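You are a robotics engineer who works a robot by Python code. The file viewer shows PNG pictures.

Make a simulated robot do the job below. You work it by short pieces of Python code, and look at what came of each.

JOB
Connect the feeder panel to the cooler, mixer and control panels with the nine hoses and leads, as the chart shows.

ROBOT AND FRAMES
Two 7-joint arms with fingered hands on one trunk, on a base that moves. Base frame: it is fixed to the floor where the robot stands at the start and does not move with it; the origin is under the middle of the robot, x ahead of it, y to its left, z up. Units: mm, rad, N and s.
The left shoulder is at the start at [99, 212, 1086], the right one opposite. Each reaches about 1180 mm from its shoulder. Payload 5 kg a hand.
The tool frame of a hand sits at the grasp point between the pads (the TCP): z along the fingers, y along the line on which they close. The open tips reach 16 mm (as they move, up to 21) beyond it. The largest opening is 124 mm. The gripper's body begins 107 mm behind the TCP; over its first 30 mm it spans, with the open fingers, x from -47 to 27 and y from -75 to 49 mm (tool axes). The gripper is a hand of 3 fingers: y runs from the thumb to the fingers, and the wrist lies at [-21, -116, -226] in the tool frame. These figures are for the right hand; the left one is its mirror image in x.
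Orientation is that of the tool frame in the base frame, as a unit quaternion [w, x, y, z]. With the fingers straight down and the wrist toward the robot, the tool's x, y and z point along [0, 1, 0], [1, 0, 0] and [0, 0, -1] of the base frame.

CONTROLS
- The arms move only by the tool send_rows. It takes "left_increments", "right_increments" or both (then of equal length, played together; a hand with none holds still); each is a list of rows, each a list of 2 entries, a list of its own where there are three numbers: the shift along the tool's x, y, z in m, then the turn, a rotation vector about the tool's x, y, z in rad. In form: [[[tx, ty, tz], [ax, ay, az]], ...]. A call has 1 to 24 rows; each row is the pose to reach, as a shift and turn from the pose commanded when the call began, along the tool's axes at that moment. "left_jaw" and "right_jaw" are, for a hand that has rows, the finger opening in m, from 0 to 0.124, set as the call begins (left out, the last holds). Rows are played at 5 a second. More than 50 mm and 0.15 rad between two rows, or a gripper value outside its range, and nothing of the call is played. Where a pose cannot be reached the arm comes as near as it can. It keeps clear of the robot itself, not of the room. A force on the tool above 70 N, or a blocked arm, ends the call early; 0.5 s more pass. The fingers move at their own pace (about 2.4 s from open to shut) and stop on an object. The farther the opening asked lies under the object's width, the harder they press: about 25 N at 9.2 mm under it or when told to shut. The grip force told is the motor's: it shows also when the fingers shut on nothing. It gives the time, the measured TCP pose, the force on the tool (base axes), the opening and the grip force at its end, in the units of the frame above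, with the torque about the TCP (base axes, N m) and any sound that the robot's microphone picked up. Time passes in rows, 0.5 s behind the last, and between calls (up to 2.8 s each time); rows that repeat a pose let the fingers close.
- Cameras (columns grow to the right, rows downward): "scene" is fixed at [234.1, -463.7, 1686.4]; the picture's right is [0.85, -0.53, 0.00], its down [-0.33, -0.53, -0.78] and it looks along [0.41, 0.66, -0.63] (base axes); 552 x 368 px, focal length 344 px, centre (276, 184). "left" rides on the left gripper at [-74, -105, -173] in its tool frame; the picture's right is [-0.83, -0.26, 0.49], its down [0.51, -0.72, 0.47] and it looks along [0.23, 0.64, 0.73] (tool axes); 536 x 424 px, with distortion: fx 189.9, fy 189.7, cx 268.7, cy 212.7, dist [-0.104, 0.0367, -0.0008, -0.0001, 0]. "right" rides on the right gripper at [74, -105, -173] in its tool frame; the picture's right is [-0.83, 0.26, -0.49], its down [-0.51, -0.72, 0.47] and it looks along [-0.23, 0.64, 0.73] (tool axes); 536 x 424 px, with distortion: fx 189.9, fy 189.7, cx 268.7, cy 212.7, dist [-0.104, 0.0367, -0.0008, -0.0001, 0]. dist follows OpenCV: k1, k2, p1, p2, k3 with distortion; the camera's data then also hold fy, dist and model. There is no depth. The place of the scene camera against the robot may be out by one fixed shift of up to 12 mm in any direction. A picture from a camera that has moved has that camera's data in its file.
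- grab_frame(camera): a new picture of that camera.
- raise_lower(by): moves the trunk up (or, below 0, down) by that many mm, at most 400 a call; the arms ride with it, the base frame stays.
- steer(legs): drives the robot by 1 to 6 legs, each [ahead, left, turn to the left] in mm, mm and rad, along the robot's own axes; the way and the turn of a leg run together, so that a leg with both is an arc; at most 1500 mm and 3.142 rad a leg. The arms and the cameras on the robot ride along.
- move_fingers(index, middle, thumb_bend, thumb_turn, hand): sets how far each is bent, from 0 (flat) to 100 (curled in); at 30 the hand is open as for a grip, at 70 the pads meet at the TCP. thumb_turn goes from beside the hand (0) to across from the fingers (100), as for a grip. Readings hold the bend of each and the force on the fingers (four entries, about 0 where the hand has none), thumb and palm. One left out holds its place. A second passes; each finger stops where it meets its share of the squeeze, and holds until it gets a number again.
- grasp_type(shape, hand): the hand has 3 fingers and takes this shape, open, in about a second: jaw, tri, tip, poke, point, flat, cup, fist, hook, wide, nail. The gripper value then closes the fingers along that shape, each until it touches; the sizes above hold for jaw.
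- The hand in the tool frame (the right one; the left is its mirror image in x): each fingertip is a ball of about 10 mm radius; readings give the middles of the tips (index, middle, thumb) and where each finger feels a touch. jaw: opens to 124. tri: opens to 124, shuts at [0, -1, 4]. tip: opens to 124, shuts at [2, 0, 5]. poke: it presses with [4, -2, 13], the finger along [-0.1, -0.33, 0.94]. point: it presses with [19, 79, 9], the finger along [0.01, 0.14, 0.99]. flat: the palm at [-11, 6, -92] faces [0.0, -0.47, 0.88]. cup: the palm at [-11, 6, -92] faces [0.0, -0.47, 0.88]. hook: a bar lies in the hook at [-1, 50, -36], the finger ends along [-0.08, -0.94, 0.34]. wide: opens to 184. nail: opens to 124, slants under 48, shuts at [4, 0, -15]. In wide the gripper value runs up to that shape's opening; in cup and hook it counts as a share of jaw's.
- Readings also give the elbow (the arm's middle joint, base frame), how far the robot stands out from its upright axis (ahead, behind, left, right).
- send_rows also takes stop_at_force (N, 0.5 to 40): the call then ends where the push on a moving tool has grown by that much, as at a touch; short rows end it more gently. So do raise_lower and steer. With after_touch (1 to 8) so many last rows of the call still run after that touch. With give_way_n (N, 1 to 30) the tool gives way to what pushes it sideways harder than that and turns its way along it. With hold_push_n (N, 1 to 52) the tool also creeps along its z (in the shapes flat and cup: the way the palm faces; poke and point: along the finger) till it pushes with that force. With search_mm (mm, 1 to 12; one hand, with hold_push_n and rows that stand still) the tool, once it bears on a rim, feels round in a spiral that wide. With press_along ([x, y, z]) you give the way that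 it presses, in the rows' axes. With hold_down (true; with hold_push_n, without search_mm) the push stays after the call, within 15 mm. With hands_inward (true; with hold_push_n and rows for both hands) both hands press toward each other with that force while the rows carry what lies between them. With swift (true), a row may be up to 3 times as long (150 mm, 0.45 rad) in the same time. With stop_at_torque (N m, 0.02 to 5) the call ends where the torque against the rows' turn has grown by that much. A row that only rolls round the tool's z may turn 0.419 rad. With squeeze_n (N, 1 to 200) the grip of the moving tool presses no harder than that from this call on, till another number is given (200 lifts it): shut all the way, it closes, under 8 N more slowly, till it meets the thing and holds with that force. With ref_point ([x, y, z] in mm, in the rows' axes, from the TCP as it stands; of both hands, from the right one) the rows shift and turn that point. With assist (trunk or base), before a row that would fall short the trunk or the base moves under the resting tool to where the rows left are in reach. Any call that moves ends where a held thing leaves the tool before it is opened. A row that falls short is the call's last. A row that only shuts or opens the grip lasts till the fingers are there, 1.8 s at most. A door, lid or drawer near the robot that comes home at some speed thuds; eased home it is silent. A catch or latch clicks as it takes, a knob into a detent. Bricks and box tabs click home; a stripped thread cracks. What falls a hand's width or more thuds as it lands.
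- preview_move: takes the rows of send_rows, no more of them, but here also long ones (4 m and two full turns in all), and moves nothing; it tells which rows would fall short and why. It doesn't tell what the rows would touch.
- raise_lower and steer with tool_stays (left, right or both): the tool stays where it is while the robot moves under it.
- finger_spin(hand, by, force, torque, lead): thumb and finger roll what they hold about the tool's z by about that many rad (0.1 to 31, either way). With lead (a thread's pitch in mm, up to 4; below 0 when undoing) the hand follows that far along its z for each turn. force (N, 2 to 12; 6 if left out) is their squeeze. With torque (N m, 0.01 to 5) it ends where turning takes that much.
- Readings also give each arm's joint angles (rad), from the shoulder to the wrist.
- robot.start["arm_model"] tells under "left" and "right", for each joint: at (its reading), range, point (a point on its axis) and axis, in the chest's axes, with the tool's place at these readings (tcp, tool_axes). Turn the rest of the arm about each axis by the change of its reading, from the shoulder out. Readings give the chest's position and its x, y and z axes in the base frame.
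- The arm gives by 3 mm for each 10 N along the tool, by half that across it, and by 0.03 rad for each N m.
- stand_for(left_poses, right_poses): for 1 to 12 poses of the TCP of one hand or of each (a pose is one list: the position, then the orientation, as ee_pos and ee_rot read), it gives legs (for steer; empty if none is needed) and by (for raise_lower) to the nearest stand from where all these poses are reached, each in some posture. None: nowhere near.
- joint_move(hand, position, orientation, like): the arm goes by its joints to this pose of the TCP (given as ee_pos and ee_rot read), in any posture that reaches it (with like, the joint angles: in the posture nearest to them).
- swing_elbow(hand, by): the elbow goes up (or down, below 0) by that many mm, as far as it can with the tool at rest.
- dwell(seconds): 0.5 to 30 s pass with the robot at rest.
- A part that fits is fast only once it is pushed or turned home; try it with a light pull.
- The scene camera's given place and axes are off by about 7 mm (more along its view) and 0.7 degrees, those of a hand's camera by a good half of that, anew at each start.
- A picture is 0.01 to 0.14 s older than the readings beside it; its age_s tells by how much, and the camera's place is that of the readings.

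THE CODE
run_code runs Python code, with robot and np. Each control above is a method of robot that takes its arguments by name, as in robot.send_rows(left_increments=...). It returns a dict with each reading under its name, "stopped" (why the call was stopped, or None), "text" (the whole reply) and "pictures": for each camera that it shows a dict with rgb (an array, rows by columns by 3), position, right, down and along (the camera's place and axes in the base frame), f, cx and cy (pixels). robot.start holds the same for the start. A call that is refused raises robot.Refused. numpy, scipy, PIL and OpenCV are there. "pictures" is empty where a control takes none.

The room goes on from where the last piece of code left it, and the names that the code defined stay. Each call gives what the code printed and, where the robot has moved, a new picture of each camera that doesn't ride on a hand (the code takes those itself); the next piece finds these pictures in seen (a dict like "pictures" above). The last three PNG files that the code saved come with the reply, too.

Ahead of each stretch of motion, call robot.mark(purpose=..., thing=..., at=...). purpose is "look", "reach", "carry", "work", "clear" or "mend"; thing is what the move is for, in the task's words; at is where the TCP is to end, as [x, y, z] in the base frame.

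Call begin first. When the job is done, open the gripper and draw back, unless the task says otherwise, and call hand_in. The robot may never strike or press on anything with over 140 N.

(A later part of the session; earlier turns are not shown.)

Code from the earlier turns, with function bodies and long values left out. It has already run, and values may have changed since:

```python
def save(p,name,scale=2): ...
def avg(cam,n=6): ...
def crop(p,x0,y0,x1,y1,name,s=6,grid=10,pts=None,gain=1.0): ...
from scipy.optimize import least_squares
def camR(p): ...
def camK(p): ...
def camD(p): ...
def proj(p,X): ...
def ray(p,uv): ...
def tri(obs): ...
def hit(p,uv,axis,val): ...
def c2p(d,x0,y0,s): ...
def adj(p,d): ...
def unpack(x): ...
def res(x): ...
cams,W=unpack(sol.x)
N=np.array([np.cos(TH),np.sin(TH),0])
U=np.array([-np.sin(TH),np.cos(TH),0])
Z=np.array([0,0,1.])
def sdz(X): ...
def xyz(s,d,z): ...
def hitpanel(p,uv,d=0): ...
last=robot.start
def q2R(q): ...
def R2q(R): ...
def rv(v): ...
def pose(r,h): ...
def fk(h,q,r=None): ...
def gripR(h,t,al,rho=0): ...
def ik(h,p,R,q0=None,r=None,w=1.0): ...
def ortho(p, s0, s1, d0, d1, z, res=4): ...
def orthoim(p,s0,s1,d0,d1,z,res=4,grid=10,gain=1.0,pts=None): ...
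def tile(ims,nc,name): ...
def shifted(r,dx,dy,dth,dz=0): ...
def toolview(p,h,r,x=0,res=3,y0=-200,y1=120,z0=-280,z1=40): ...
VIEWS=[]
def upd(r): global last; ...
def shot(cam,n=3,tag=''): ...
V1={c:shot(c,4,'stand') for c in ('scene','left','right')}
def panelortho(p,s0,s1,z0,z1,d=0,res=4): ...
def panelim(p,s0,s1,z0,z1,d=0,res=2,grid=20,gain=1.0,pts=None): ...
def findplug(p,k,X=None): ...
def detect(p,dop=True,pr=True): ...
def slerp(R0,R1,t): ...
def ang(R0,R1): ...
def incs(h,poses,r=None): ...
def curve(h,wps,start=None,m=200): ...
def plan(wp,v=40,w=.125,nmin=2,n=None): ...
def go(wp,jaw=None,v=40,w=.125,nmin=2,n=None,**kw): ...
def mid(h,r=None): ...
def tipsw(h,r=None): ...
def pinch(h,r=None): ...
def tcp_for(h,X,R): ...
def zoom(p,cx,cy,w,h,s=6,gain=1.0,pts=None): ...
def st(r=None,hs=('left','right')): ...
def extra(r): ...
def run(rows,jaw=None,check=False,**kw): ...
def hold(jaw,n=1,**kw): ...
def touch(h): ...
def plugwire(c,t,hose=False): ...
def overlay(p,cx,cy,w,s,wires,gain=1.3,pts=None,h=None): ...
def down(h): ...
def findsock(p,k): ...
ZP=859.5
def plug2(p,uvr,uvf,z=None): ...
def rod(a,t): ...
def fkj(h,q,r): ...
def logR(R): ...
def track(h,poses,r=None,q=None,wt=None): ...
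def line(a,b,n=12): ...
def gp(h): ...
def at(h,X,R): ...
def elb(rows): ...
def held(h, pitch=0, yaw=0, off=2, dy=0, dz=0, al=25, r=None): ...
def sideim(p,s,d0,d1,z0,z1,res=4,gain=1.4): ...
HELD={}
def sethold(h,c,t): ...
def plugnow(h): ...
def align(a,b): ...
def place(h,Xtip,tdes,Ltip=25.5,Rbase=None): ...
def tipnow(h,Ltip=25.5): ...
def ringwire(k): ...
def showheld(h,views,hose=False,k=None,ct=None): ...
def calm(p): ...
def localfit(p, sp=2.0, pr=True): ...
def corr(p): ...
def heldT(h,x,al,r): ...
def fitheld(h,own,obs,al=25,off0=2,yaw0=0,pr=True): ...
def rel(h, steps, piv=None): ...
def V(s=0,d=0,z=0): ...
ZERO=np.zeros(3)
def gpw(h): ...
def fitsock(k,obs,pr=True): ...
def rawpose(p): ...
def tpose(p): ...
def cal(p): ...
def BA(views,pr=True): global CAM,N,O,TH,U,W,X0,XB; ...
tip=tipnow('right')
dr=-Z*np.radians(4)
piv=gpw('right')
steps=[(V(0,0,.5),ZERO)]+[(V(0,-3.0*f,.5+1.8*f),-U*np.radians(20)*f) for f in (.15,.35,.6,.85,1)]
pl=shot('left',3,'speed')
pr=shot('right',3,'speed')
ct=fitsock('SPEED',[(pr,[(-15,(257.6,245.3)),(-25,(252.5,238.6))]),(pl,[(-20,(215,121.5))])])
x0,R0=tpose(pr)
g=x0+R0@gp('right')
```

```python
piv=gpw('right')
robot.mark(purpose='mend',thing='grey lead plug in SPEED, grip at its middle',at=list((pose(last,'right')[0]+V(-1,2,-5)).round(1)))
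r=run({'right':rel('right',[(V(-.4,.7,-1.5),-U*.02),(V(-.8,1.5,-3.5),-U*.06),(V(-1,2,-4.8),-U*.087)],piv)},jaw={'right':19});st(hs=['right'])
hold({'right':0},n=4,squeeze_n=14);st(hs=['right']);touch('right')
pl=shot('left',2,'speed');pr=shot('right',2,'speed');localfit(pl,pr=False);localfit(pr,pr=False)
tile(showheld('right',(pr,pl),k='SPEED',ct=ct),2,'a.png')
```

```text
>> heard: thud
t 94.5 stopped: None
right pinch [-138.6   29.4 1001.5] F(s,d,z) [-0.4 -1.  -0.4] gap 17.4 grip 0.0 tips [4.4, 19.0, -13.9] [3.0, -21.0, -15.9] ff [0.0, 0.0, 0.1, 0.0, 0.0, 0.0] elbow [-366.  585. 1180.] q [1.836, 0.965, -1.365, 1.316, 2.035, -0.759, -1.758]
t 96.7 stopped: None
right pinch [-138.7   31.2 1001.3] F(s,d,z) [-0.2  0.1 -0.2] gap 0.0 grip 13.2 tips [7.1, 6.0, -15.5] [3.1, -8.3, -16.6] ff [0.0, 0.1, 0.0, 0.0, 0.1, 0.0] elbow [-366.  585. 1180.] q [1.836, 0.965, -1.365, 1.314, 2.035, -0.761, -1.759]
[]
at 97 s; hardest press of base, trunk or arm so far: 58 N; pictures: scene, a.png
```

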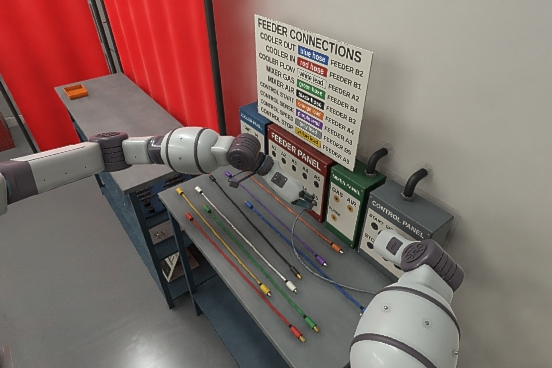

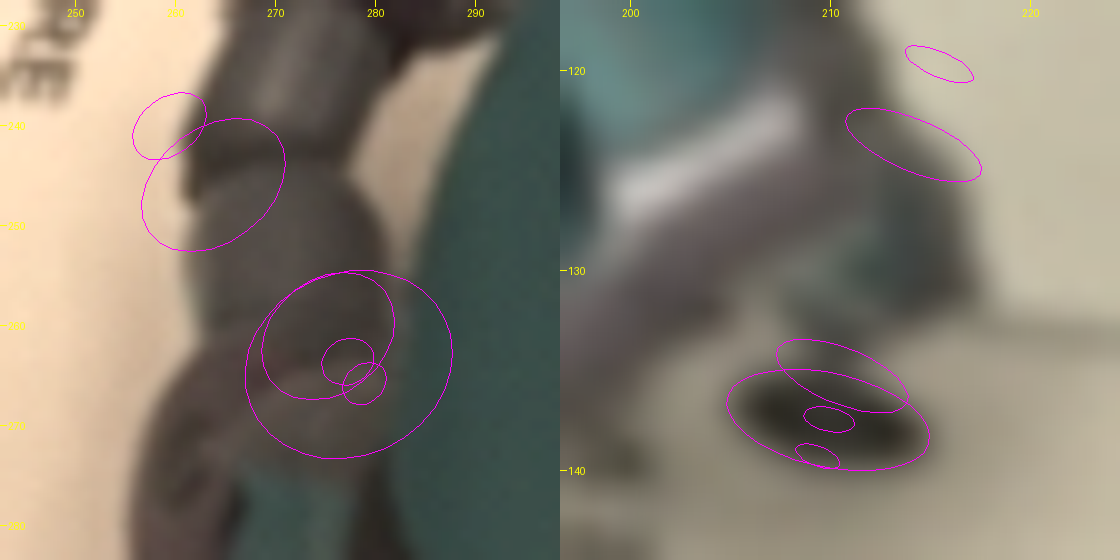

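```python
ps=shot('scene',3)
save(pr,'a.png');save(pl,'b.png')
```

```text
at 97 s; hardest press of base, trunk or arm so far: 58 N; pictures: a.png, b.png
```

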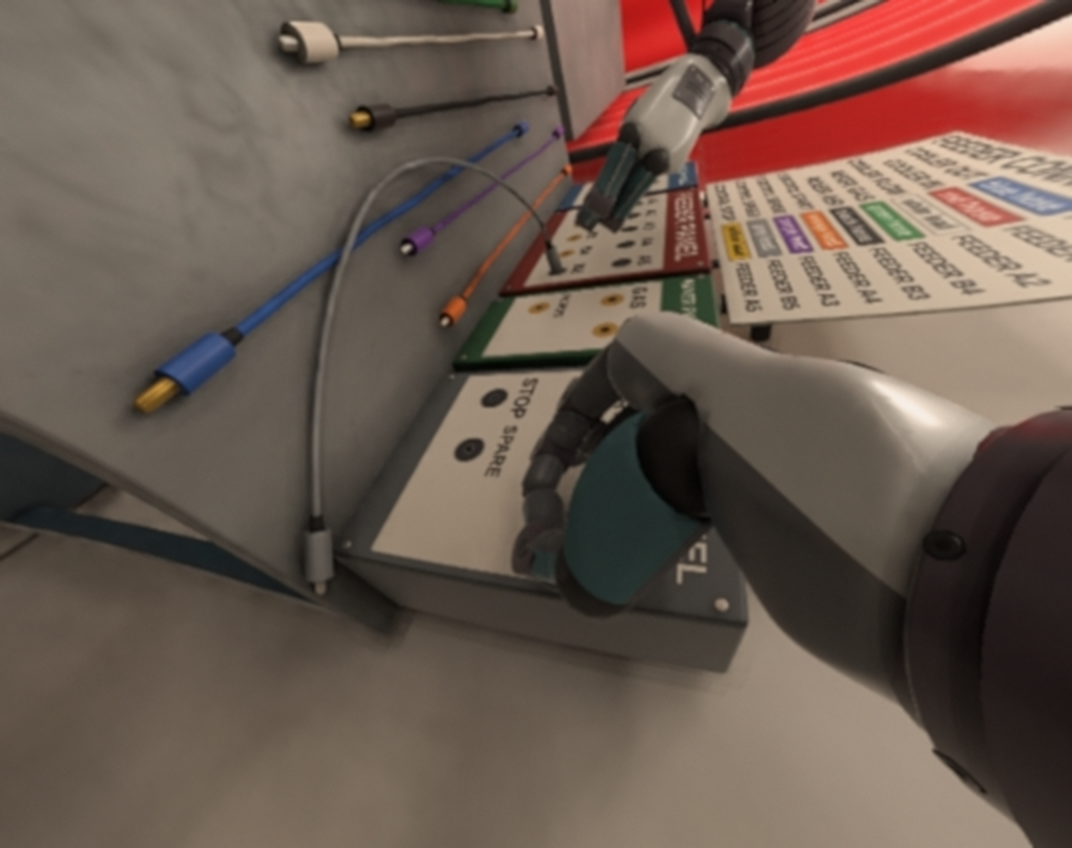

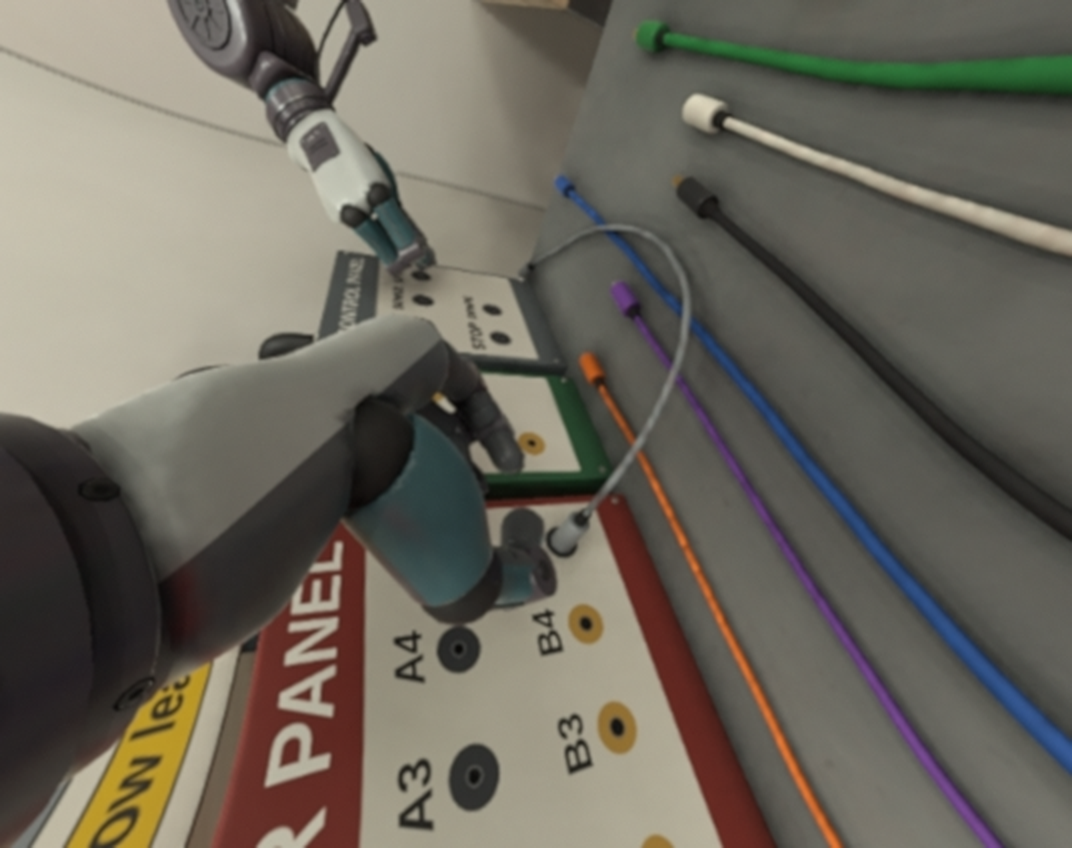

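```python
tile([orthoim(cal(pr),-240,-60,-40,200,ZP,res=4,grid=20,gain=1.7),orthoim(cal(pr),-240,-60,-40,200,852.4,res=4,grid=20,gain=1.7)],2,'a.png')
c,t=plug2(pr,(158.5,265),(159,289.5))
def curve3(pa,uva,pb,uvb):
    # match the points of a cable seen in picture a with its polyline in picture b
    B=np.array(uvb,float);B=np.concatenate([np.linspace(B[i],B[i+1],30) for i in range(len(B)-1)]);out=[]
    for uv in uva:
        d=ray(cal(pa),uv);X=cal(pa)['position']+np.arange(100,700,1.)[:,None]*d;X=X[X[:,2]>845];q=proj(cal(pb),X);D=np.linalg.norm(q[:,None]-B[None],axis=2).min(1);out.append(np.r_[sdz(X[D.argmin()]),D.min()])
    return np.array(out)
A=np.array([(318,510),(317,420),(325,320),(345,250),(375,190),(415,163),(450,160),(500,182),(540,222)])/2-.25
B=np.array([(532,265),(560,245),(590,231),(620,228),(655,238),(678,268),(687,305),(680,360),(660,410),(630,460),(585,514)])/2-.25
print(curve3(pr,A,pl,B))
```

```text
centre [-182.85   11.26  859.5 ] len 31.3 dir(s,d) -0.7253349010200165 -0.6883961659991162
[[-161.46   29.7   858.48    0.12]
 [-120.31   68.49  857.29    0.3 ]
 [ -69.63  109.28  855.76    0.19]
 [ -23.77  135.9   857.16    0.26]
 [  36.28  157.59  855.84    0.19]
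 [  60.59  164.05  882.66    0.2 ]
 [  62.61  158.9   910.85    0.14]
 [  66.9   135.48  942.6     0.07]
 [ 207.93   62.18  917.33    0.21]]
at 97 s; hardest press of base, trunk or arm so far: 58 N; pictures: a.png
```

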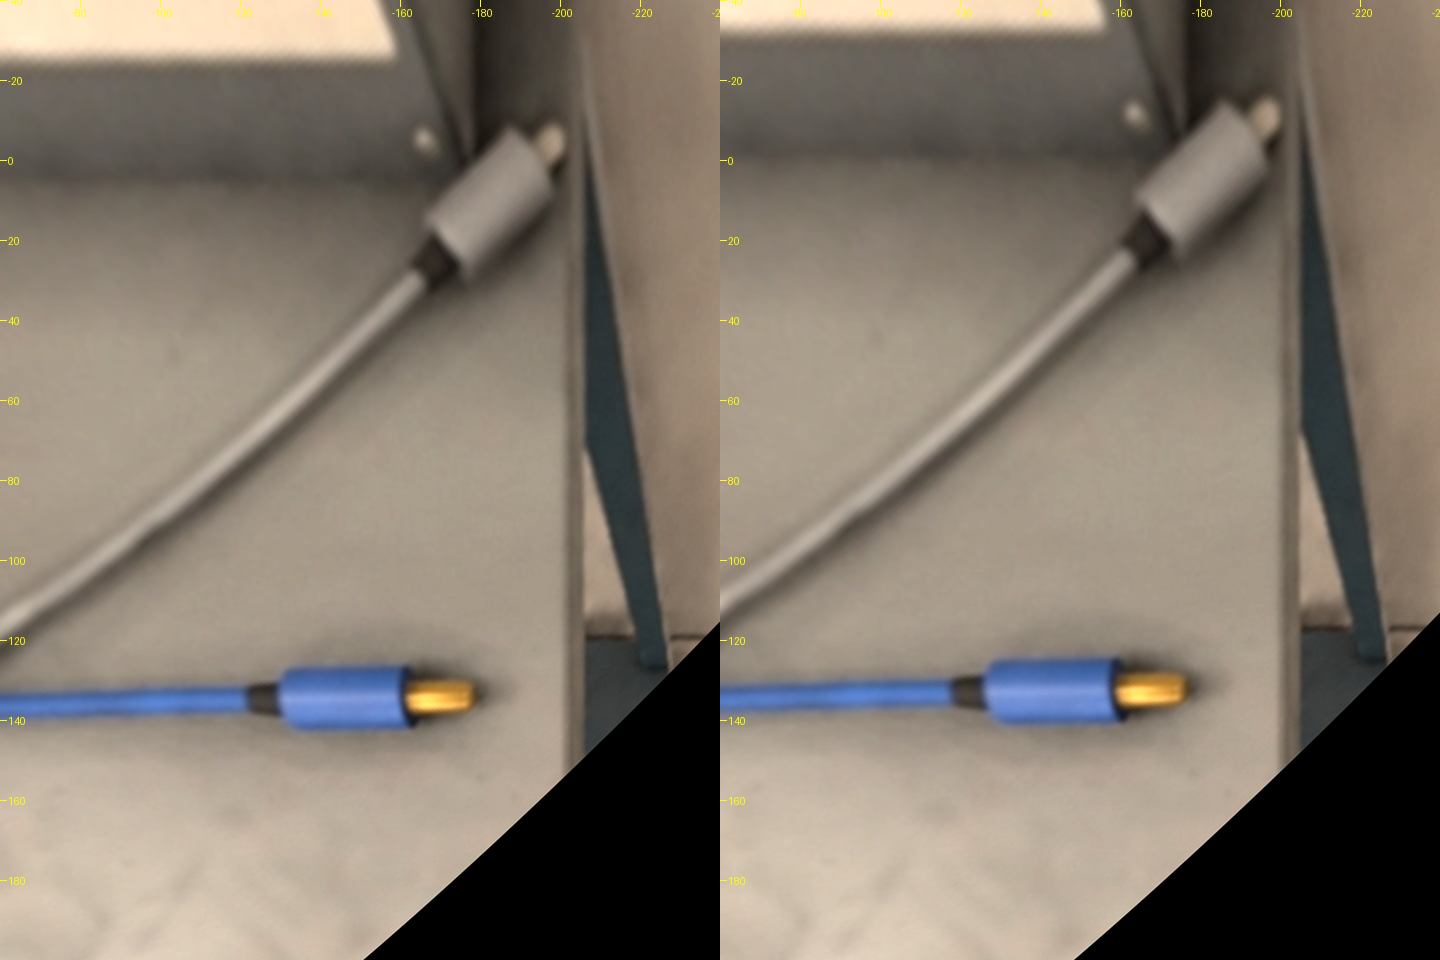

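```python
for i,v in enumerate(VIEWS): print(i,v['cam'][0],v['tag'],v['read']['t'],end=' | ')
sc=[v for v in VIEWS if v['cam']=='scene' and abs(v['read']['t']-60.6)<.1][0];ow=[v for v in VIEWS if v['cam']=='left' and v['tag']=='greylift'][0]
sc2=[v for v in VIEWS if v['cam']=='scene' and abs(v['read']['t']-37.8)<.1][0]
tile([zoom(sc,240,135,50,50,14,1.6,proj(cal(sc),tipsw('left',sc['read']))),zoom(sc2,243,172,50,50,14,1.6,proj(cal(sc2),tipsw('left',sc2['read']))),zoom(ow,245,250,140,140,5,1.8,proj(cal(ow),tipsw('left',ow['read'])))],3,'a.png')
```

```text
0 s stand 2.2 | 1 l stand 2.2 | 2 r stand 2.2 | 3 s  4.3 | 4 l  4.3 | 5 r  4.3 | 6 l greyhover 15.9 | 7 r greyhover 15.9 | 8 l greydown 19.1 | 9 r greydown 19.1 | 10 s  19.1 | 11 l greygrip 24.1 | 12 r greygrip 24.1 | 13 s  24.1 | 14 s  25.8 | 15 l  25.8 | 16 r  25.8 | 17 l  30.8 | 18 s  30.8 | 19 l  33.6 | 20 l  36.4 | 21 l  37.8 | 22 s  37.8 | 23 r  37.8 | 24 r  42.9 | 25 r  45.7 | 26 r  47.2 | 27 s  47.2 | 28 r  52.0 | 29 s  52.0 | 30 r  56.9 | 31 r  58.2 | 32 s  58.2 | 33 l greylift 60.6 | 34 r greylift 60.6 | 35 s  60.6 | 36 l greypre 68.1 | 37 r greypre 68.1 | 38 s  68.1 | 39 l greynear 69.8 | 40 r greynear 69.8 | 41 l b5 72.1 | 42 r b5 72.1 | 43 l b5 74.9 | 44 r b5 74.9 | 45 s  74.9 | 46 l b5 76.4 | 47 r b5 76.4 | 48 l b5 79.5 | 49 r b5 79.5 | 50 l b5 81.3 | 51 r b5 81.3 | 52 l b5 84.5 | 53 l speed 88.5 | 54 r speed 88.5 | 55 s  88.5 | 56 l speed 90.8 | 57 r speed 90.8 | 58 l speed 92.7 | 59 r speed 92.7 | 60 l speed 96.7 | 61 r speed 96.7 | 62 s  96.7 |
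at 97 s; hardest press of base, trunk or arm so far: 58 N; pictures: none, as the robot has not moved
```

View /workdir/runs/start0/a.png

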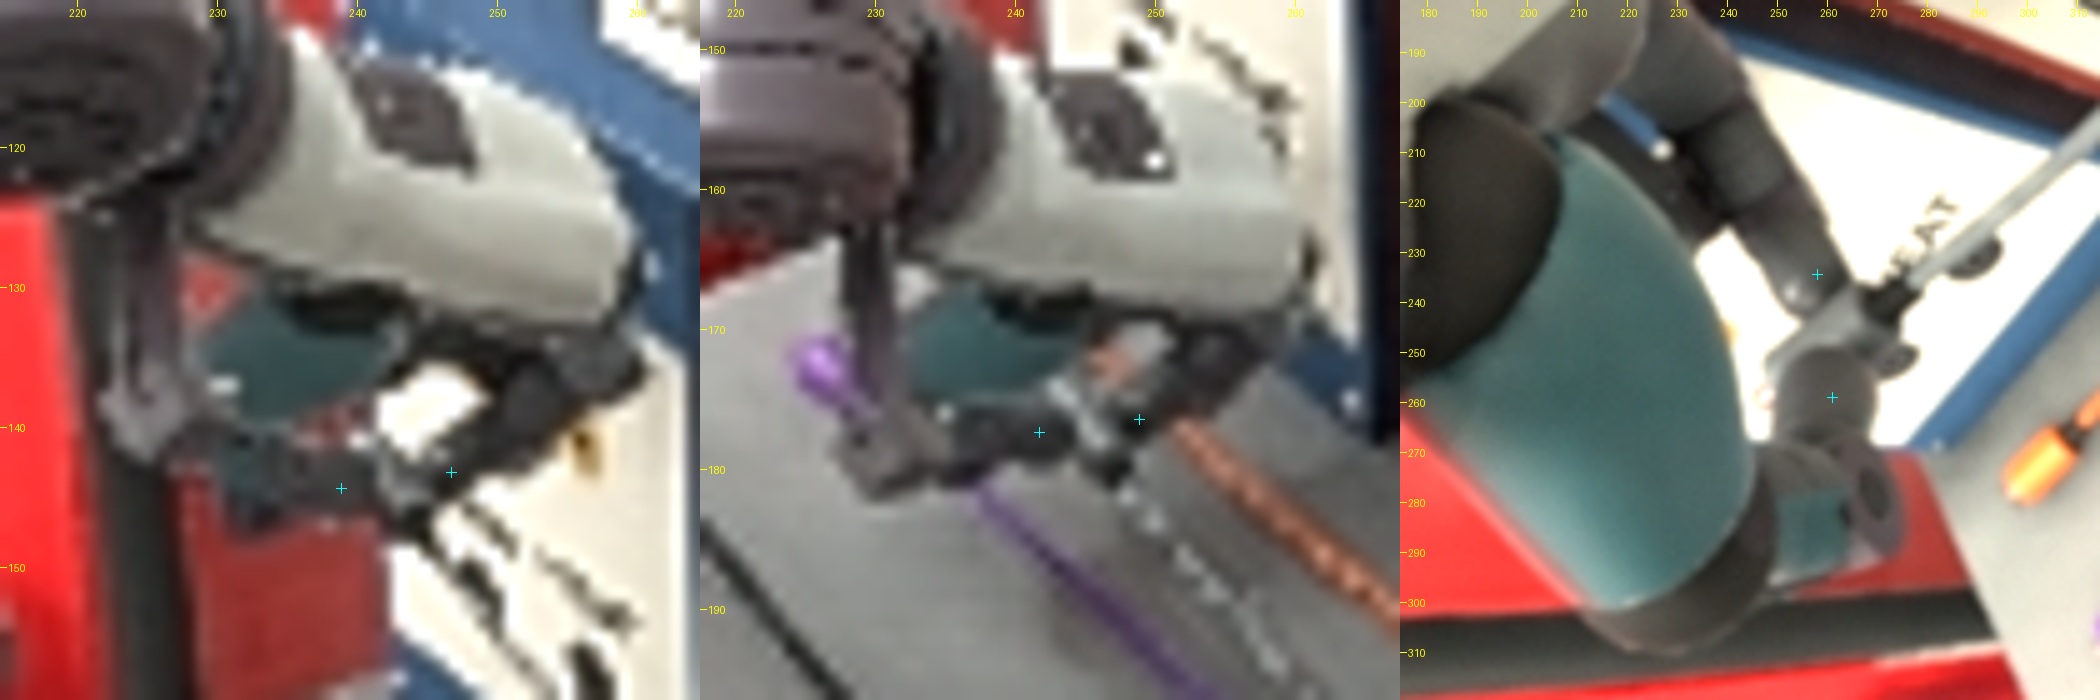

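```python
def toolray(p,uv,axis,val):
    x0,R0=tpose(p);d=R0.T@ray(cal(p),uv);o=R0.T@(cal(p)['position']-x0);return o+d*(val-o[axis])/d[axis]
for nm,uv,xs in (('IP cap',(269,277),(-13,-16)),('IP outer',(273,290),(-12,-15)),('IP outer far',(250,295),(8,5)),('thumb tip',(260,258.5),(-2,)),('index PIP inner',(237,205),(-10,)),('index DIP inner',(246,220),(-8,))):
    print(nm,[toolray(ow,uv,0,x).round(1) for x in xs])
X,e=tri([(cal(ow),(269,277)),(cal(sc),(234,146))]);x0,R0=tpose(ow);print(R0.T@(X-x0),e)
for uv in((229.5,146),(232,148.5),(260.5,136),(253,142),(225,139)): print(uv,[(R0.T@((cal(sc)['position']+ray(cal(sc),uv)*((xx-(R0.T@(cal(sc)['position']-x0))[0])/(R0.T@ray(cal(sc),uv))[0]))-x0)).round() for xx in(-10,)])
print(R0.T@ray(cal(sc),(240,140)))
```

```text
IP cap [array([-13. , -44.6, -29.8]), array([-16. , -47.5, -36.5])]
IP outer [array([-12. , -55.5, -27.3]), array([-15. , -57.8, -34. ])]
IP outer far [array([  8. , -52.2, -31.6]), array([  5. , -54.1, -36.6])]
thumb tip [array([ -2. , -15.4, -13.7])]
index PIP inner [array([-10. ,  31.9, -49.5])]
index DIP inner [array([ -8. ,  21.5, -34.1])]
[-10.44 -41.46 -25.08] [array([-0.8, -1. ]), array([-0.2,  0.2])]
(229.5, 146) [array([-10., -59., -34.])]
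(232, 148.5) [array([-10., -47., -13.])]
(260.5, 136) [array([-10.,  63., -38.])]
(253, 142) [array([-10.,  37., -13.])]
(225, 139) [array([-10., -80., -85.])]
[0.49 0.34 0.8 ]
at 97 s; hardest press of base, trunk or arm so far: 58 N; pictures: none, as the robot has not moved
```

```python
def dirsd(a,b): v=V(a,b,0);return v/np.linalg.norm(v)
AL=40
t=dirsd(-.728,-.686);R1=gripR('right',t,AL);X=xyz(-128,61.5,857)
p0,R0=pose(last,'right')
robot.mark(purpose='mend',thing='grey lead, fallen end',at=list(at('right',X,R1)[0].round(1)))
rows=plan({'right':[(p0+V(0,55,-30),slerp(R0,R1,.3)),at('right',X+V(0,10,50),R1),at('right',X+12*Z,R1)]},v=30);elb(rows)
r=run(rows,jaw={'right':24},check=True);st(hs=['right'])
r=run({'right':rel('right',[(V(0,0,-d),ZERO) for d in (3,6,9,12,15,17)])},stop_at_force=2.5);st(hs=['right']);touch('right');print(sdz(tipsw('right')))
pr=shot('right',2);zoom(pr,268,248,120,120,6,1.8).save('a.png')
```

```text
right 10 rows; elbow min z [-361.  584. 1153.] end [-361.  584. 1153.] margin 0.86
t 99.1 stopped: None
right pinch [-126.8   60.8  874.7] F(s,d,z) [0.1 0.5 0. ] gap 21.4 grip 0.1 tips [4.6, 22.1, -14.5] [3.1, -22.5, -15.2] ff [0.0, 0.0, 0.0, 0.0, 0.0, 0.0] elbow [-362.  587. 1144.] q [1.756, 0.948, -1.531, 1.599, 0.627, -0.719, 0.086]
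>> stopped in row 6 (right hand): the force on the tool changed by as much as was asked; the commanded pose now lies on the row's line, as far along as the tool got
t 100.8 stopped: stopped in row 6 (right hand): the force on the tool changed by as much as was asked; the commanded pose now lies on the row's line, as far along as the tool got
right pinch [-126.8   60.3  861.8] F(s,d,z) [ 0.3 -0.1 -0.2] gap 23.9 grip 0.1 tips [4.6, 22.1, -14.5] [3.1, -22.5, -15.2] ff [0.0, 0.0, 0.0, 0.1, 0.0, 0.1] elbow [-360.  583. 1136.] q [1.735, 0.942, -1.525, 1.587, 0.609, -0.705, 0.093]
[]
[[-111.15   44.37  861.02]
 [-142.35   76.24  862.49]]
at 101 s; hardest press of base, trunk or arm so far: 58 N; pictures: scene, a.png
```

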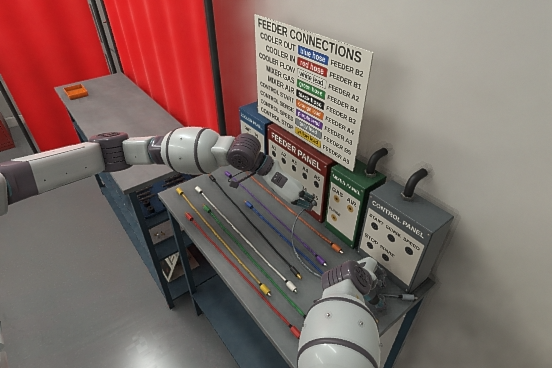

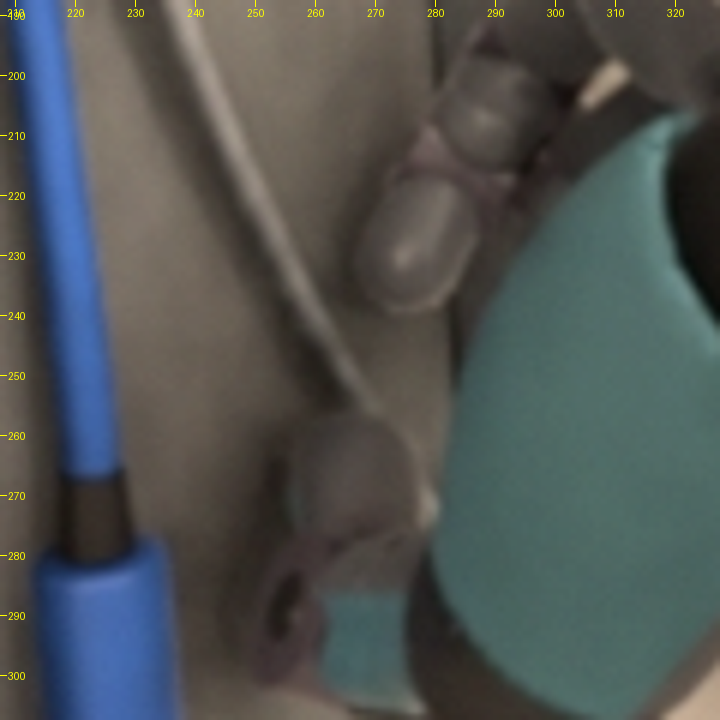

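```python
hold({'right':0},n=6,squeeze_n=5,hold_push_n=2,press_along=down('right'));st(hs=['right']);touch('right')
t2=dirsd(-.86,-.51);R2=gripR('right',t2,AL);g=gpw('right');X2=xyz(-86,107,g[2]+2.5)
robot.mark(purpose='mend',thing='grey lead, fallen end',at=list(at('right',X2,R2)[0].round(1)))
rows=plan({'right':[at('right',g+V(8,12,2.5),slerp(R1,R2,.2)),at('right',X2,R2)]},v=12);elb(rows)
r=run(rows);st(hs=['right']);touch('right')
pr=shot('right',2);ps=shot('scene',2);tile([zoom(pr,268,268,160,160,4,1.8),zoom(ps,380,290,80,80,8,1.5)],2,'a.png')
```

```text
t 103.5 stopped: None
right pinch [-126.    63.2  863.7] F(s,d,z) [-0.4 -0.6  2.4] gap 0.2 grip 5.0 tips [6.5, 7.0, -13.1] [2.4, -10.7, -15.5] ff [1.8, 0.1, 0.0, 0.0, 0.0, 0.0] elbow [-358.  586. 1137.] q [1.737, 0.944, -1.525, 1.588, 0.611, -0.707, 0.091]
['right_touch: [[10.9, 0.9, -4.1], -, -]']
right 8 rows; elbow min z [-347.  578. 1121.] end [-347.  578. 1121.] margin 0.76
t 105.5 stopped: None
right pinch [-82.8 106.6 862.3] F(s,d,z) [-0.8 -0.3  0.1] gap 0.2 grip 3.3 tips [7.6, 6.5, -12.7] [3.5, -9.4, -15.6] ff [0.0, 0.1, 0.0, 0.0, 0.1, 0.0] elbow [-345.  576. 1118.] q [1.67, 0.904, -1.461, 1.745, 0.407, -1.049, 0.394]
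[]
at 106 s; hardest press of base, trunk or arm so far: 58 N; pictures: scene, a.png
```

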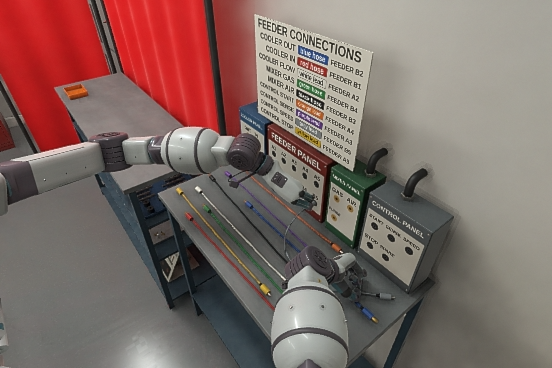

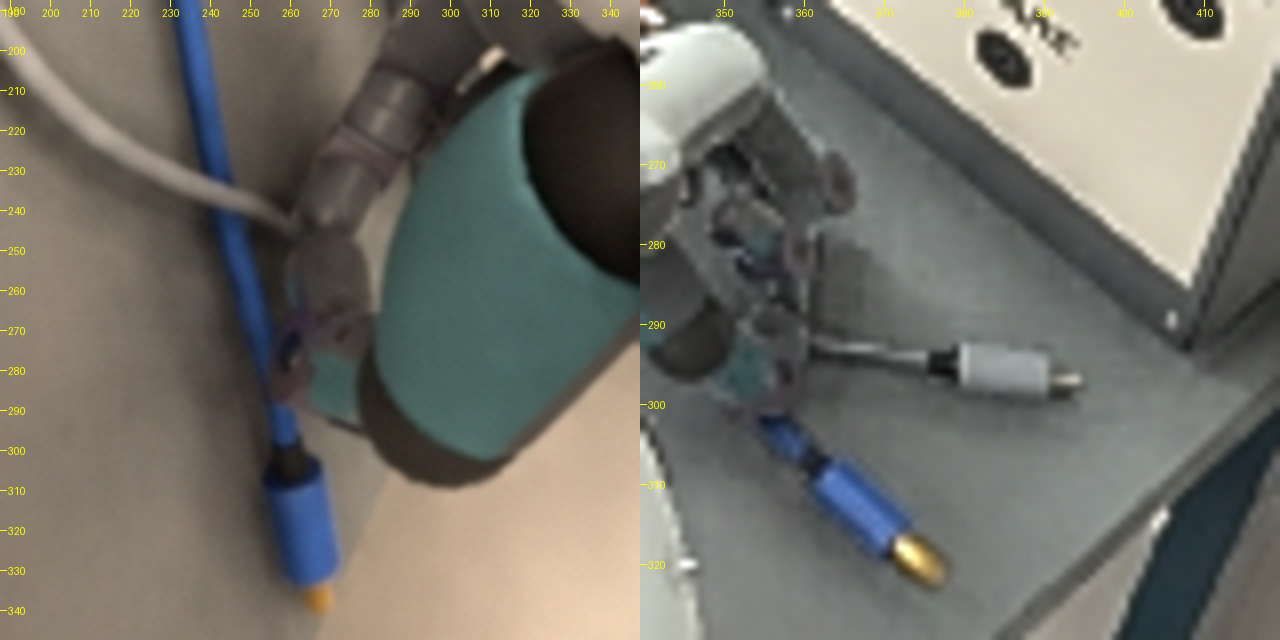

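```python
c,t=plug2(ps,(379.3,295.2),(390.3,296.3))
gp_=VIEWS[36];crop(gp_,210,0,330,60,'a.png',s=8,gain=1.2)
for uv in ((232.5,19),(272,30)):
    X,e=tri([(cal(gp_),uv),(cal(V1['right']),(311.5,388.5))]);print(uv,sdz(X),e)
```

```text
centre [-142.61   57.71  859.5 ] len 29.5 dir(s,d) -0.7017127642411783 -0.7124599613318664
(232.5, 19) [-204.46  254.56  977.28] [array([  6.8, -16.3]), array([  2. , -12.5])]
(272, 30) [-288.89  275.92  878.16] [array([ 1.6, -2.4]), array([ 0.6, -2.3])]
at 106 s; hardest press of base, trunk or arm so far: 58 N; pictures: a.png
```

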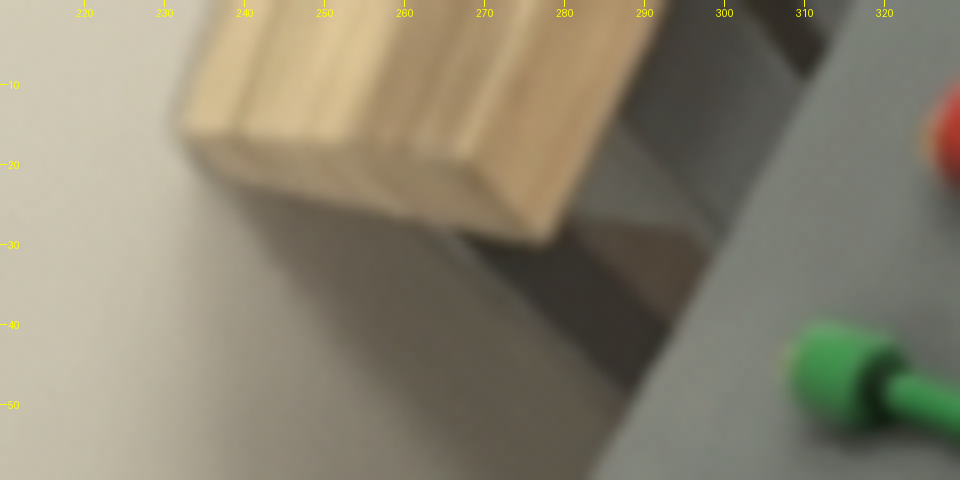

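```python
RR=gripR('right',t,AL);g=gpw('right')
robot.mark(purpose='reach',thing='grey lead plug',at=list(at('right',c-3*t,RR)[0].round(1)))
r=upd(robot.swing_elbow(hand='right',by=90));extra(r)
rows=plan({'right':[at('right',g+V(0,0,8),R2),at('right',g+V(-10,-10,30),R2),at('right',c-3*t+24*Z,RR)]},v=14);elb(rows)
r=run(rows,jaw={'right':26});st(hs=['right'])
pr=shot('right',3);localfit(pr);uv=proj(cal(pr),c)[0]
tile([overlay(pr,*uv,60,11,plugwire(c,t),1.8)],1,'a.png')
```

```text
right 9 rows; elbow min z [-339.  549. 1209.] end [-360.  570. 1234.] margin 0.57
t 109.5 stopped: None
right pinch [-138.    61.1  891.4] F(s,d,z) [ 0.2  0.7 -0.1] gap 25.7 grip 0.0 tips [4.3, 23.0, -13.7] [3.5, -23.3, -16.2] ff [0.1, 0.1, 0.0, 0.1, 0.0, 0.0] elbow [-361.  572. 1232.] q [2.089, 0.941, -1.983, 1.602, 0.648, -0.569, 0.272]
right  GAS(1.0,0.4) AIR(0.6,0.3) PURGE(1.1,0.2) START(0.1,0.1)
  dv [ 0.39 -0.33  0.81 -1.19  0.14 -0.66] cost 0.6 ['GAS', 'AIR', 'PURGE', 'START']
at 109 s; hardest press of base, trunk or arm so far: 58 N; pictures: scene, a.png
```

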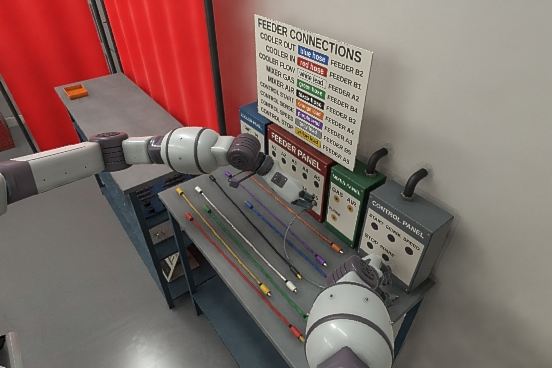

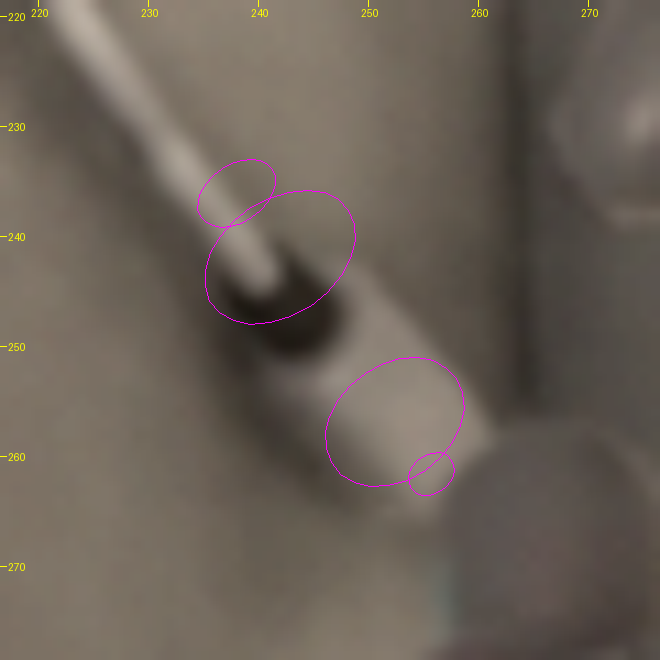

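```python
def sync(p):
    # take the hand's pose from its own picture
    x,R=tpose(p);h=p['cam'];last[h+'_ee_pos']=list(x);last[h+'_ee_rot']=R2q(R)
c,t=plug2(pr,(244.2,248.8),(255,261.7));sync(pr)
RR=gripR('right',t,AL);X=c-3*t
for nm,q in (('index PIP',[8,68,-38]),('middle PIP',[-26,50,-33]),('thumb IP',[3,-64,-28])): print(nm,sdz(at('right',X,RR)[0]+RR@q))
rows={'right':plan({'right':[at('right',X+14*Z,RR),at('right',X+4*Z,RR)]},v=12)['right']+[at('right',X+dz*Z,RR) for dz in (1.5,-1,-3.5,-6)]}
r=run(rows,stop_at_force=2.5);st(hs=['right']);touch('right');print(sdz(tipsw('right')))
hold({'right':0},n=5,squeeze_n=6,hold_push_n=3,press_along=down('right'));st(hs=['right']);touch('right')
pr0=shot('right',2)
hold({'right':0},n=4,squeeze_n=16);st(hs=['right']);touch('right')
pr=shot('right',2)
tile([overlay(p,268,248,56,11,plugwire(c,t),1.8) for p in (pr0,pr)],2,'a.png')
```

```text
centre [-150.5   52.7  859.5] len 30.8 dir(s,d) -0.6518831020153555 -0.7583194717972352
index PIP [-83.37  26.56 878.54]
middle PIP [-116.09   16.11  896.57]
thumb IP [-190.15  104.83  874.1 ]
>> stopped in row 9 (right hand): the force on the tool changed by as much as was asked; the commanded pose now lies on the row's line, as far along as the tool got
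t 112.1 stopped: stopped in row 9 (right hand): the force on the tool changed by as much as was asked; the commanded pose now lies on the row's line, as far along as the tool got
right pinch [-147.    58.5  860.3] F(s,d,z) [-0.4  0.4  0.4] gap 25.9 grip 0.2 tips [4.3, 23.0, -13.7] [3.5, -23.3, -16.2] ff [0.5, 0.1, 0.0, 0.0, 0.0, 0.0] elbow [-360.  570. 1227.] q [2.063, 0.934, -2.018, 1.546, 0.658, -0.447, 0.229]
['right_touch: [[7.9, 17.2, -3.9], -, -]']
[[-129.83   42.92  859.04]
 [-164.17   73.99  861.5 ]]
t 114.4 stopped: None
right pinch [-147.3   60.2  861.4] F(s,d,z) [ 0.5 -0.2  2.2] gap 8.7 grip 6.1 tips [5.5, 13.4, -14.5] [2.7, -16.6, -17.4] ff [6.6, 0.0, 0.0, 0.1, 4.5, 0.0] elbow [-360.  570. 1227.] q [2.065, 0.934, -2.016, 1.548, 0.658, -0.449, 0.229]
['right_touch: [[6.5, 6.2, -7.8], -, [4.5, -10.1, -12.2]]']
t 115.3 stopped: None
right pinch [-145.8   58.7  863.8] F(s,d,z) [ 0.4 -1.   3.6] gap 7.7 grip 15.8 tips [5.5, 13.4, -14.5] [2.7, -16.4, -16.9] ff [16.5, 0.1, 0.1, 0.1, 13.8, 0.0] elbow [-360.  570. 1227.] q [2.065, 0.934, -2.016, 1.548, 0.66, -0.449, 0.229]
['right_touch: [[3.4, 6.4, -7.1], -, [0.9, -9.8, -8.1]]']
at 115 s; hardest press of base, trunk or arm so far: 58 N; pictures: scene, a.png
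```

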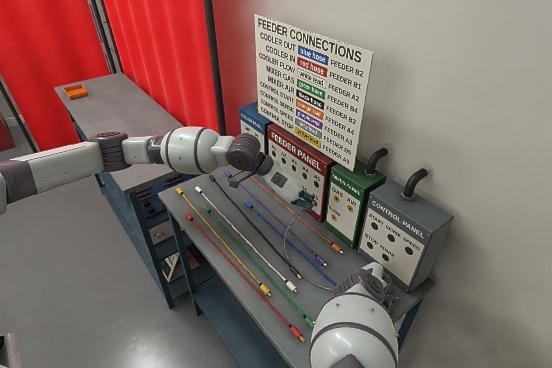

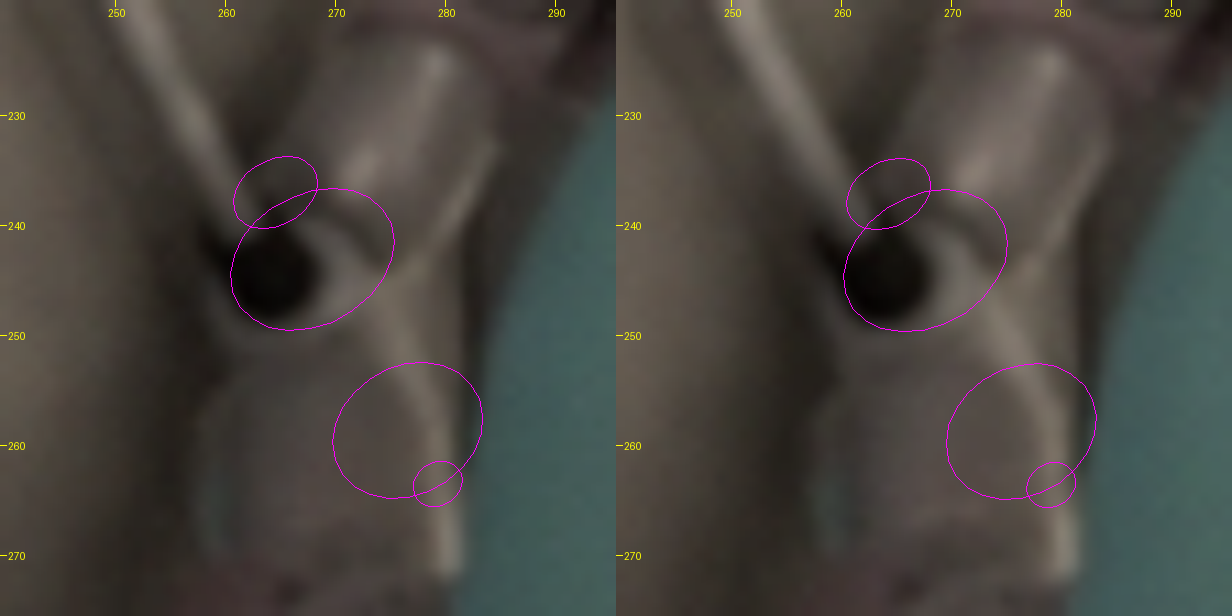

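```python
g=gpw('right');RRi=gripR('right',N,AL)
tg=at('right',W['SPEED']-46*N,RRi)
robot.mark(purpose='carry',thing='grey lead plug to CONTROL SPEED',at=list(tg[0].round(1)))
rows=plan({'right':[at('right',g+V(0,6,45),RR),at('right',W['SPEED']-75*N-20*Z,RRi),tg]},v=25,w=.1);elb(rows)
r=run(rows);st(hs=['right']);touch('right')
pl=shot('left',3,'speed');pr=shot('right',3,'speed');localfit(pl,pr=False);localfit(pr)
def guess(h,p,x=(3,0,3,0,0),al=None):
    x0,R0=tpose(p);c,t=heldT(h,x,al or AL,p['read']);return x0+R0@c,R0@t
tile(showheld('right',(pr,pl),k='SPEED',ct=guess('right',pr)),2,'a.png')
```

```text
right 11 rows; elbow min z [-360.  571. 1231.] end [-369.  584. 1266.] margin -2.68
t 118.3 stopped: None
right pinch [-141.2   50.  1002.6] F(s,d,z) [ 0.2 -0.  -0.8] gap 6.8 grip 7.0 tips [6.0, 11.9, -14.1] [2.7, -16.4, -16.9] ff [6.3, 0.1, 0.0, 0.1, 6.3, 0.0] elbow [-375.  587. 1238.] q [2.1, 0.99, -1.758, 1.347, 2.281, -0.696, -1.812]
['right_touch: [[4.2, 5.4, -8.6], -, [2.4, -9.9, -8.0]]']
right speed A4(0.2,-0.0) A5(-0.1,0.0) GAS(-0.7,0.6) PURGE(-0.7,0.2) STOP(-1.6,-0.1)
  dv [ 0.34 -1.31  2.29 -0.18 -0.11  0.43] cost 2.1 ['A4', 'A5', 'GAS', 'PURGE', 'STOP']
at 118 s; hardest press of base, trunk or arm so far: 58 N; pictures: scene, a.png
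```

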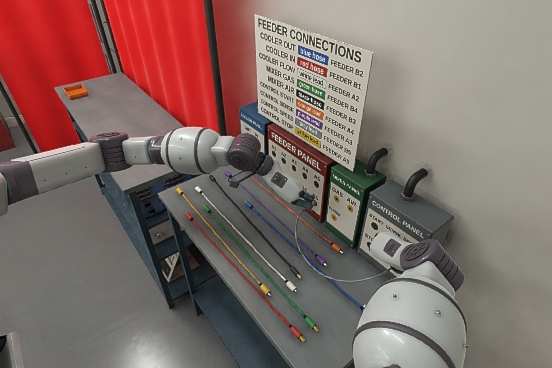

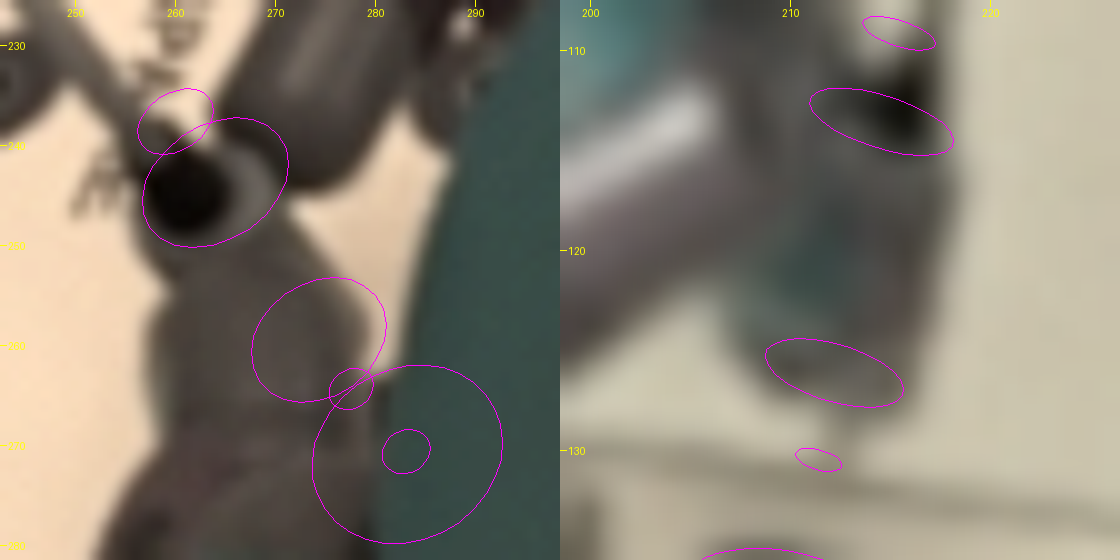

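```python
def fitheld(h,own,obs,al=None,off0=3,yaw0=0,pr=True,dz0=-1):
    al=al or AL;x0,R0=tpose(own);r=own['read']
    def f(x):
        c,t=heldT(h,x,al,r);c=x0+R0@c;t=R0@t;res=[(x[0]-3)/8,(x[1]-yaw0)/4,(x[2]-off0)/2.5,x[3]/.8,(x[4]-dz0)/1.3]
        for i,(p,pts) in enumerate(obs):
            b=x[5+2*i:7+2*i];sb=.35 if p['cam']==h else .6
            for a,uv in pts: res+=list((proj(cal(p),c+a*t)[0]+b-uv)/.45)
            res+=list(b/sb)
        return np.array(res)
    s=least_squares(f,np.zeros(5+2*len(obs)));HELD[h]=heldT(h,s.x,al,r);c,t=x0+R0@HELD[h][0],R0@HELD[h][1]
    if pr: print(h,'pitch,yaw,off,dy,dz',s.x[:5],'bias',s.x[5:],'cost %.1f'%s.cost,'tip(25.5)',sdz(c+25.5*t),'dir(s,z) deg',np.degrees([t@U,t@Z]))
    return c,t
ct=fitheld('right',pr,[(pr,[(-15,(262.8,246)),(-25,(258.5,240.3)),(15,(272.9,261.3))]),(pl,[(-20,(215.3,113)),(15,(213,127)),(25,(212.3,131.5))])])
print(sdz(W['SPEED']))
tile(showheld('right',(pr,pl),k='SPEED',ct=ct),2,'a.png')
```

```text
right pitch,yaw,off,dy,dz [ 2.69  0.42  5.73 -0.82 -2.24] bias [-0.13  0.15 -0.15  0.1 ] cost 3.0 tip(25.5) [-140.34   15.19  998.59] dir(s,z) deg [0.54 2.74]
[-138.23   -0.   1002.34]
at 118 s; hardest press of base, trunk or arm so far: 58 N; pictures: a.png
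```

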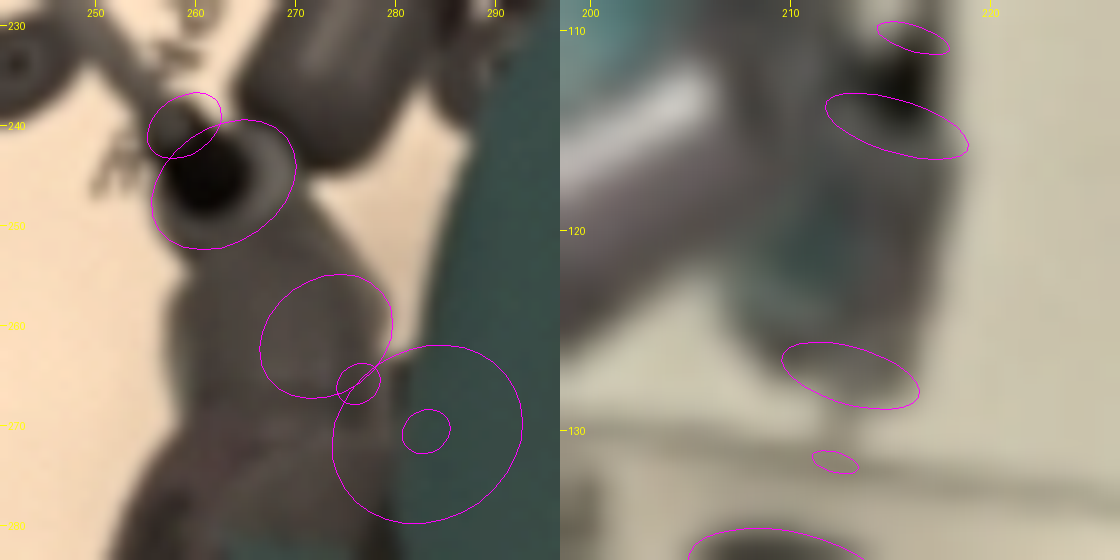

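```python
def approach(h,k,ct,hose=False,depth=6,F=3.5,bias=(0,0),roll=0):
    c,t=ct;Lt=30 if hose else 25.5;tip=c+Lt*t;tg=W[k]+V(bias[0],0,bias[1]);dr=logR(align(t,N))
    d0=sdz(tip)[1];dl=tg-tip;lat=dl-N*(dl@N);piv=pose(last,h)[0]+(tip-tpose_h[h][0])
    n1=int(np.clip(np.ceil(max(np.linalg.norm(lat)/2.5,(d0-3)/4.5,np.linalg.norm(dr)/.04)),1,8));dd=min(d0,3.5)
    steps=[(lat*f**.6+N*(d0-dd)*f,dr*f**.6) for f in np.arange(1,n1+1)/n1]
    n2=int(np.ceil((dd+depth)/1.8));steps+=[(lat+N*(d0-dd+(dd+depth)*f),dr) for f in np.arange(1,n2+1)/n2]
    robot.mark(purpose='work',thing=f'plug into {k}',at=list((pose(last,h)[0]+lat+N*(d0+Lt-15)).round(1)))
    r=run({h:rel(h,steps,piv)},stop_at_force=F);st(hs=[h]);touch(h);return r
tpose_h={}
tpose_h['right']=tpose(pr)
r=approach('right','SPEED',ct)
pl=shot('left',2,'speed');pr=shot('right',2,'speed');localfit(pl,pr=False);localfit(pr);x0,R0=tpose(pr);ct2=(x0+R0@HELD['right'][0],R0@HELD['right'][1]);print(sdz(ct2[0]+25.5*ct2[1]))
tile(showheld('right',(pr,pl),k='SPEED',ct=ct2),2,'a.png')
```

```text
>> heard: thud | stopped in row 9 (right hand): the held thing left the tool; the commanded pose is now the measured one
t 120.5 stopped: stopped in row 9 (right hand): the held thing left the tool; the commanded pose is now the measured one
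right pinch [-136.9   31.3 1006.8] F(s,d,z) [-0.3 -0.2  0.1] gap 0.2 grip 4.8 tips [6.1, 7.3, -14.1] [2.4, -10.8, -16.0] ff [0.0, 0.1, 0.0, 0.0, 0.1, 0.0] elbow [-356.  565. 1242.] q [2.101, 0.932, -1.745, 1.257, 2.29, -0.759, -1.787]
[]
right speed A3(0.9,-2.3) A4(1.4,-1.7) A5(1.2,-1.7) GAS(0.5,-2.4) AIR(0.2,-2.3) PURGE(0.8,-2.0) STOP(-0.2,-2.6) SPARE(-0.4,-2.6)
  dv [ 2.58 -0.62  0.52 -0.31  0.17 -0.55] cost 3.2 ['A3', 'A4', 'A5', 'GAS', 'AIR', 'PURGE', 'STOP', 'SPARE']
[-137.82   -3.67 1001.86]
at 121 s; hardest press of base, trunk or arm so far: 58 N; pictures: scene, a.png
```

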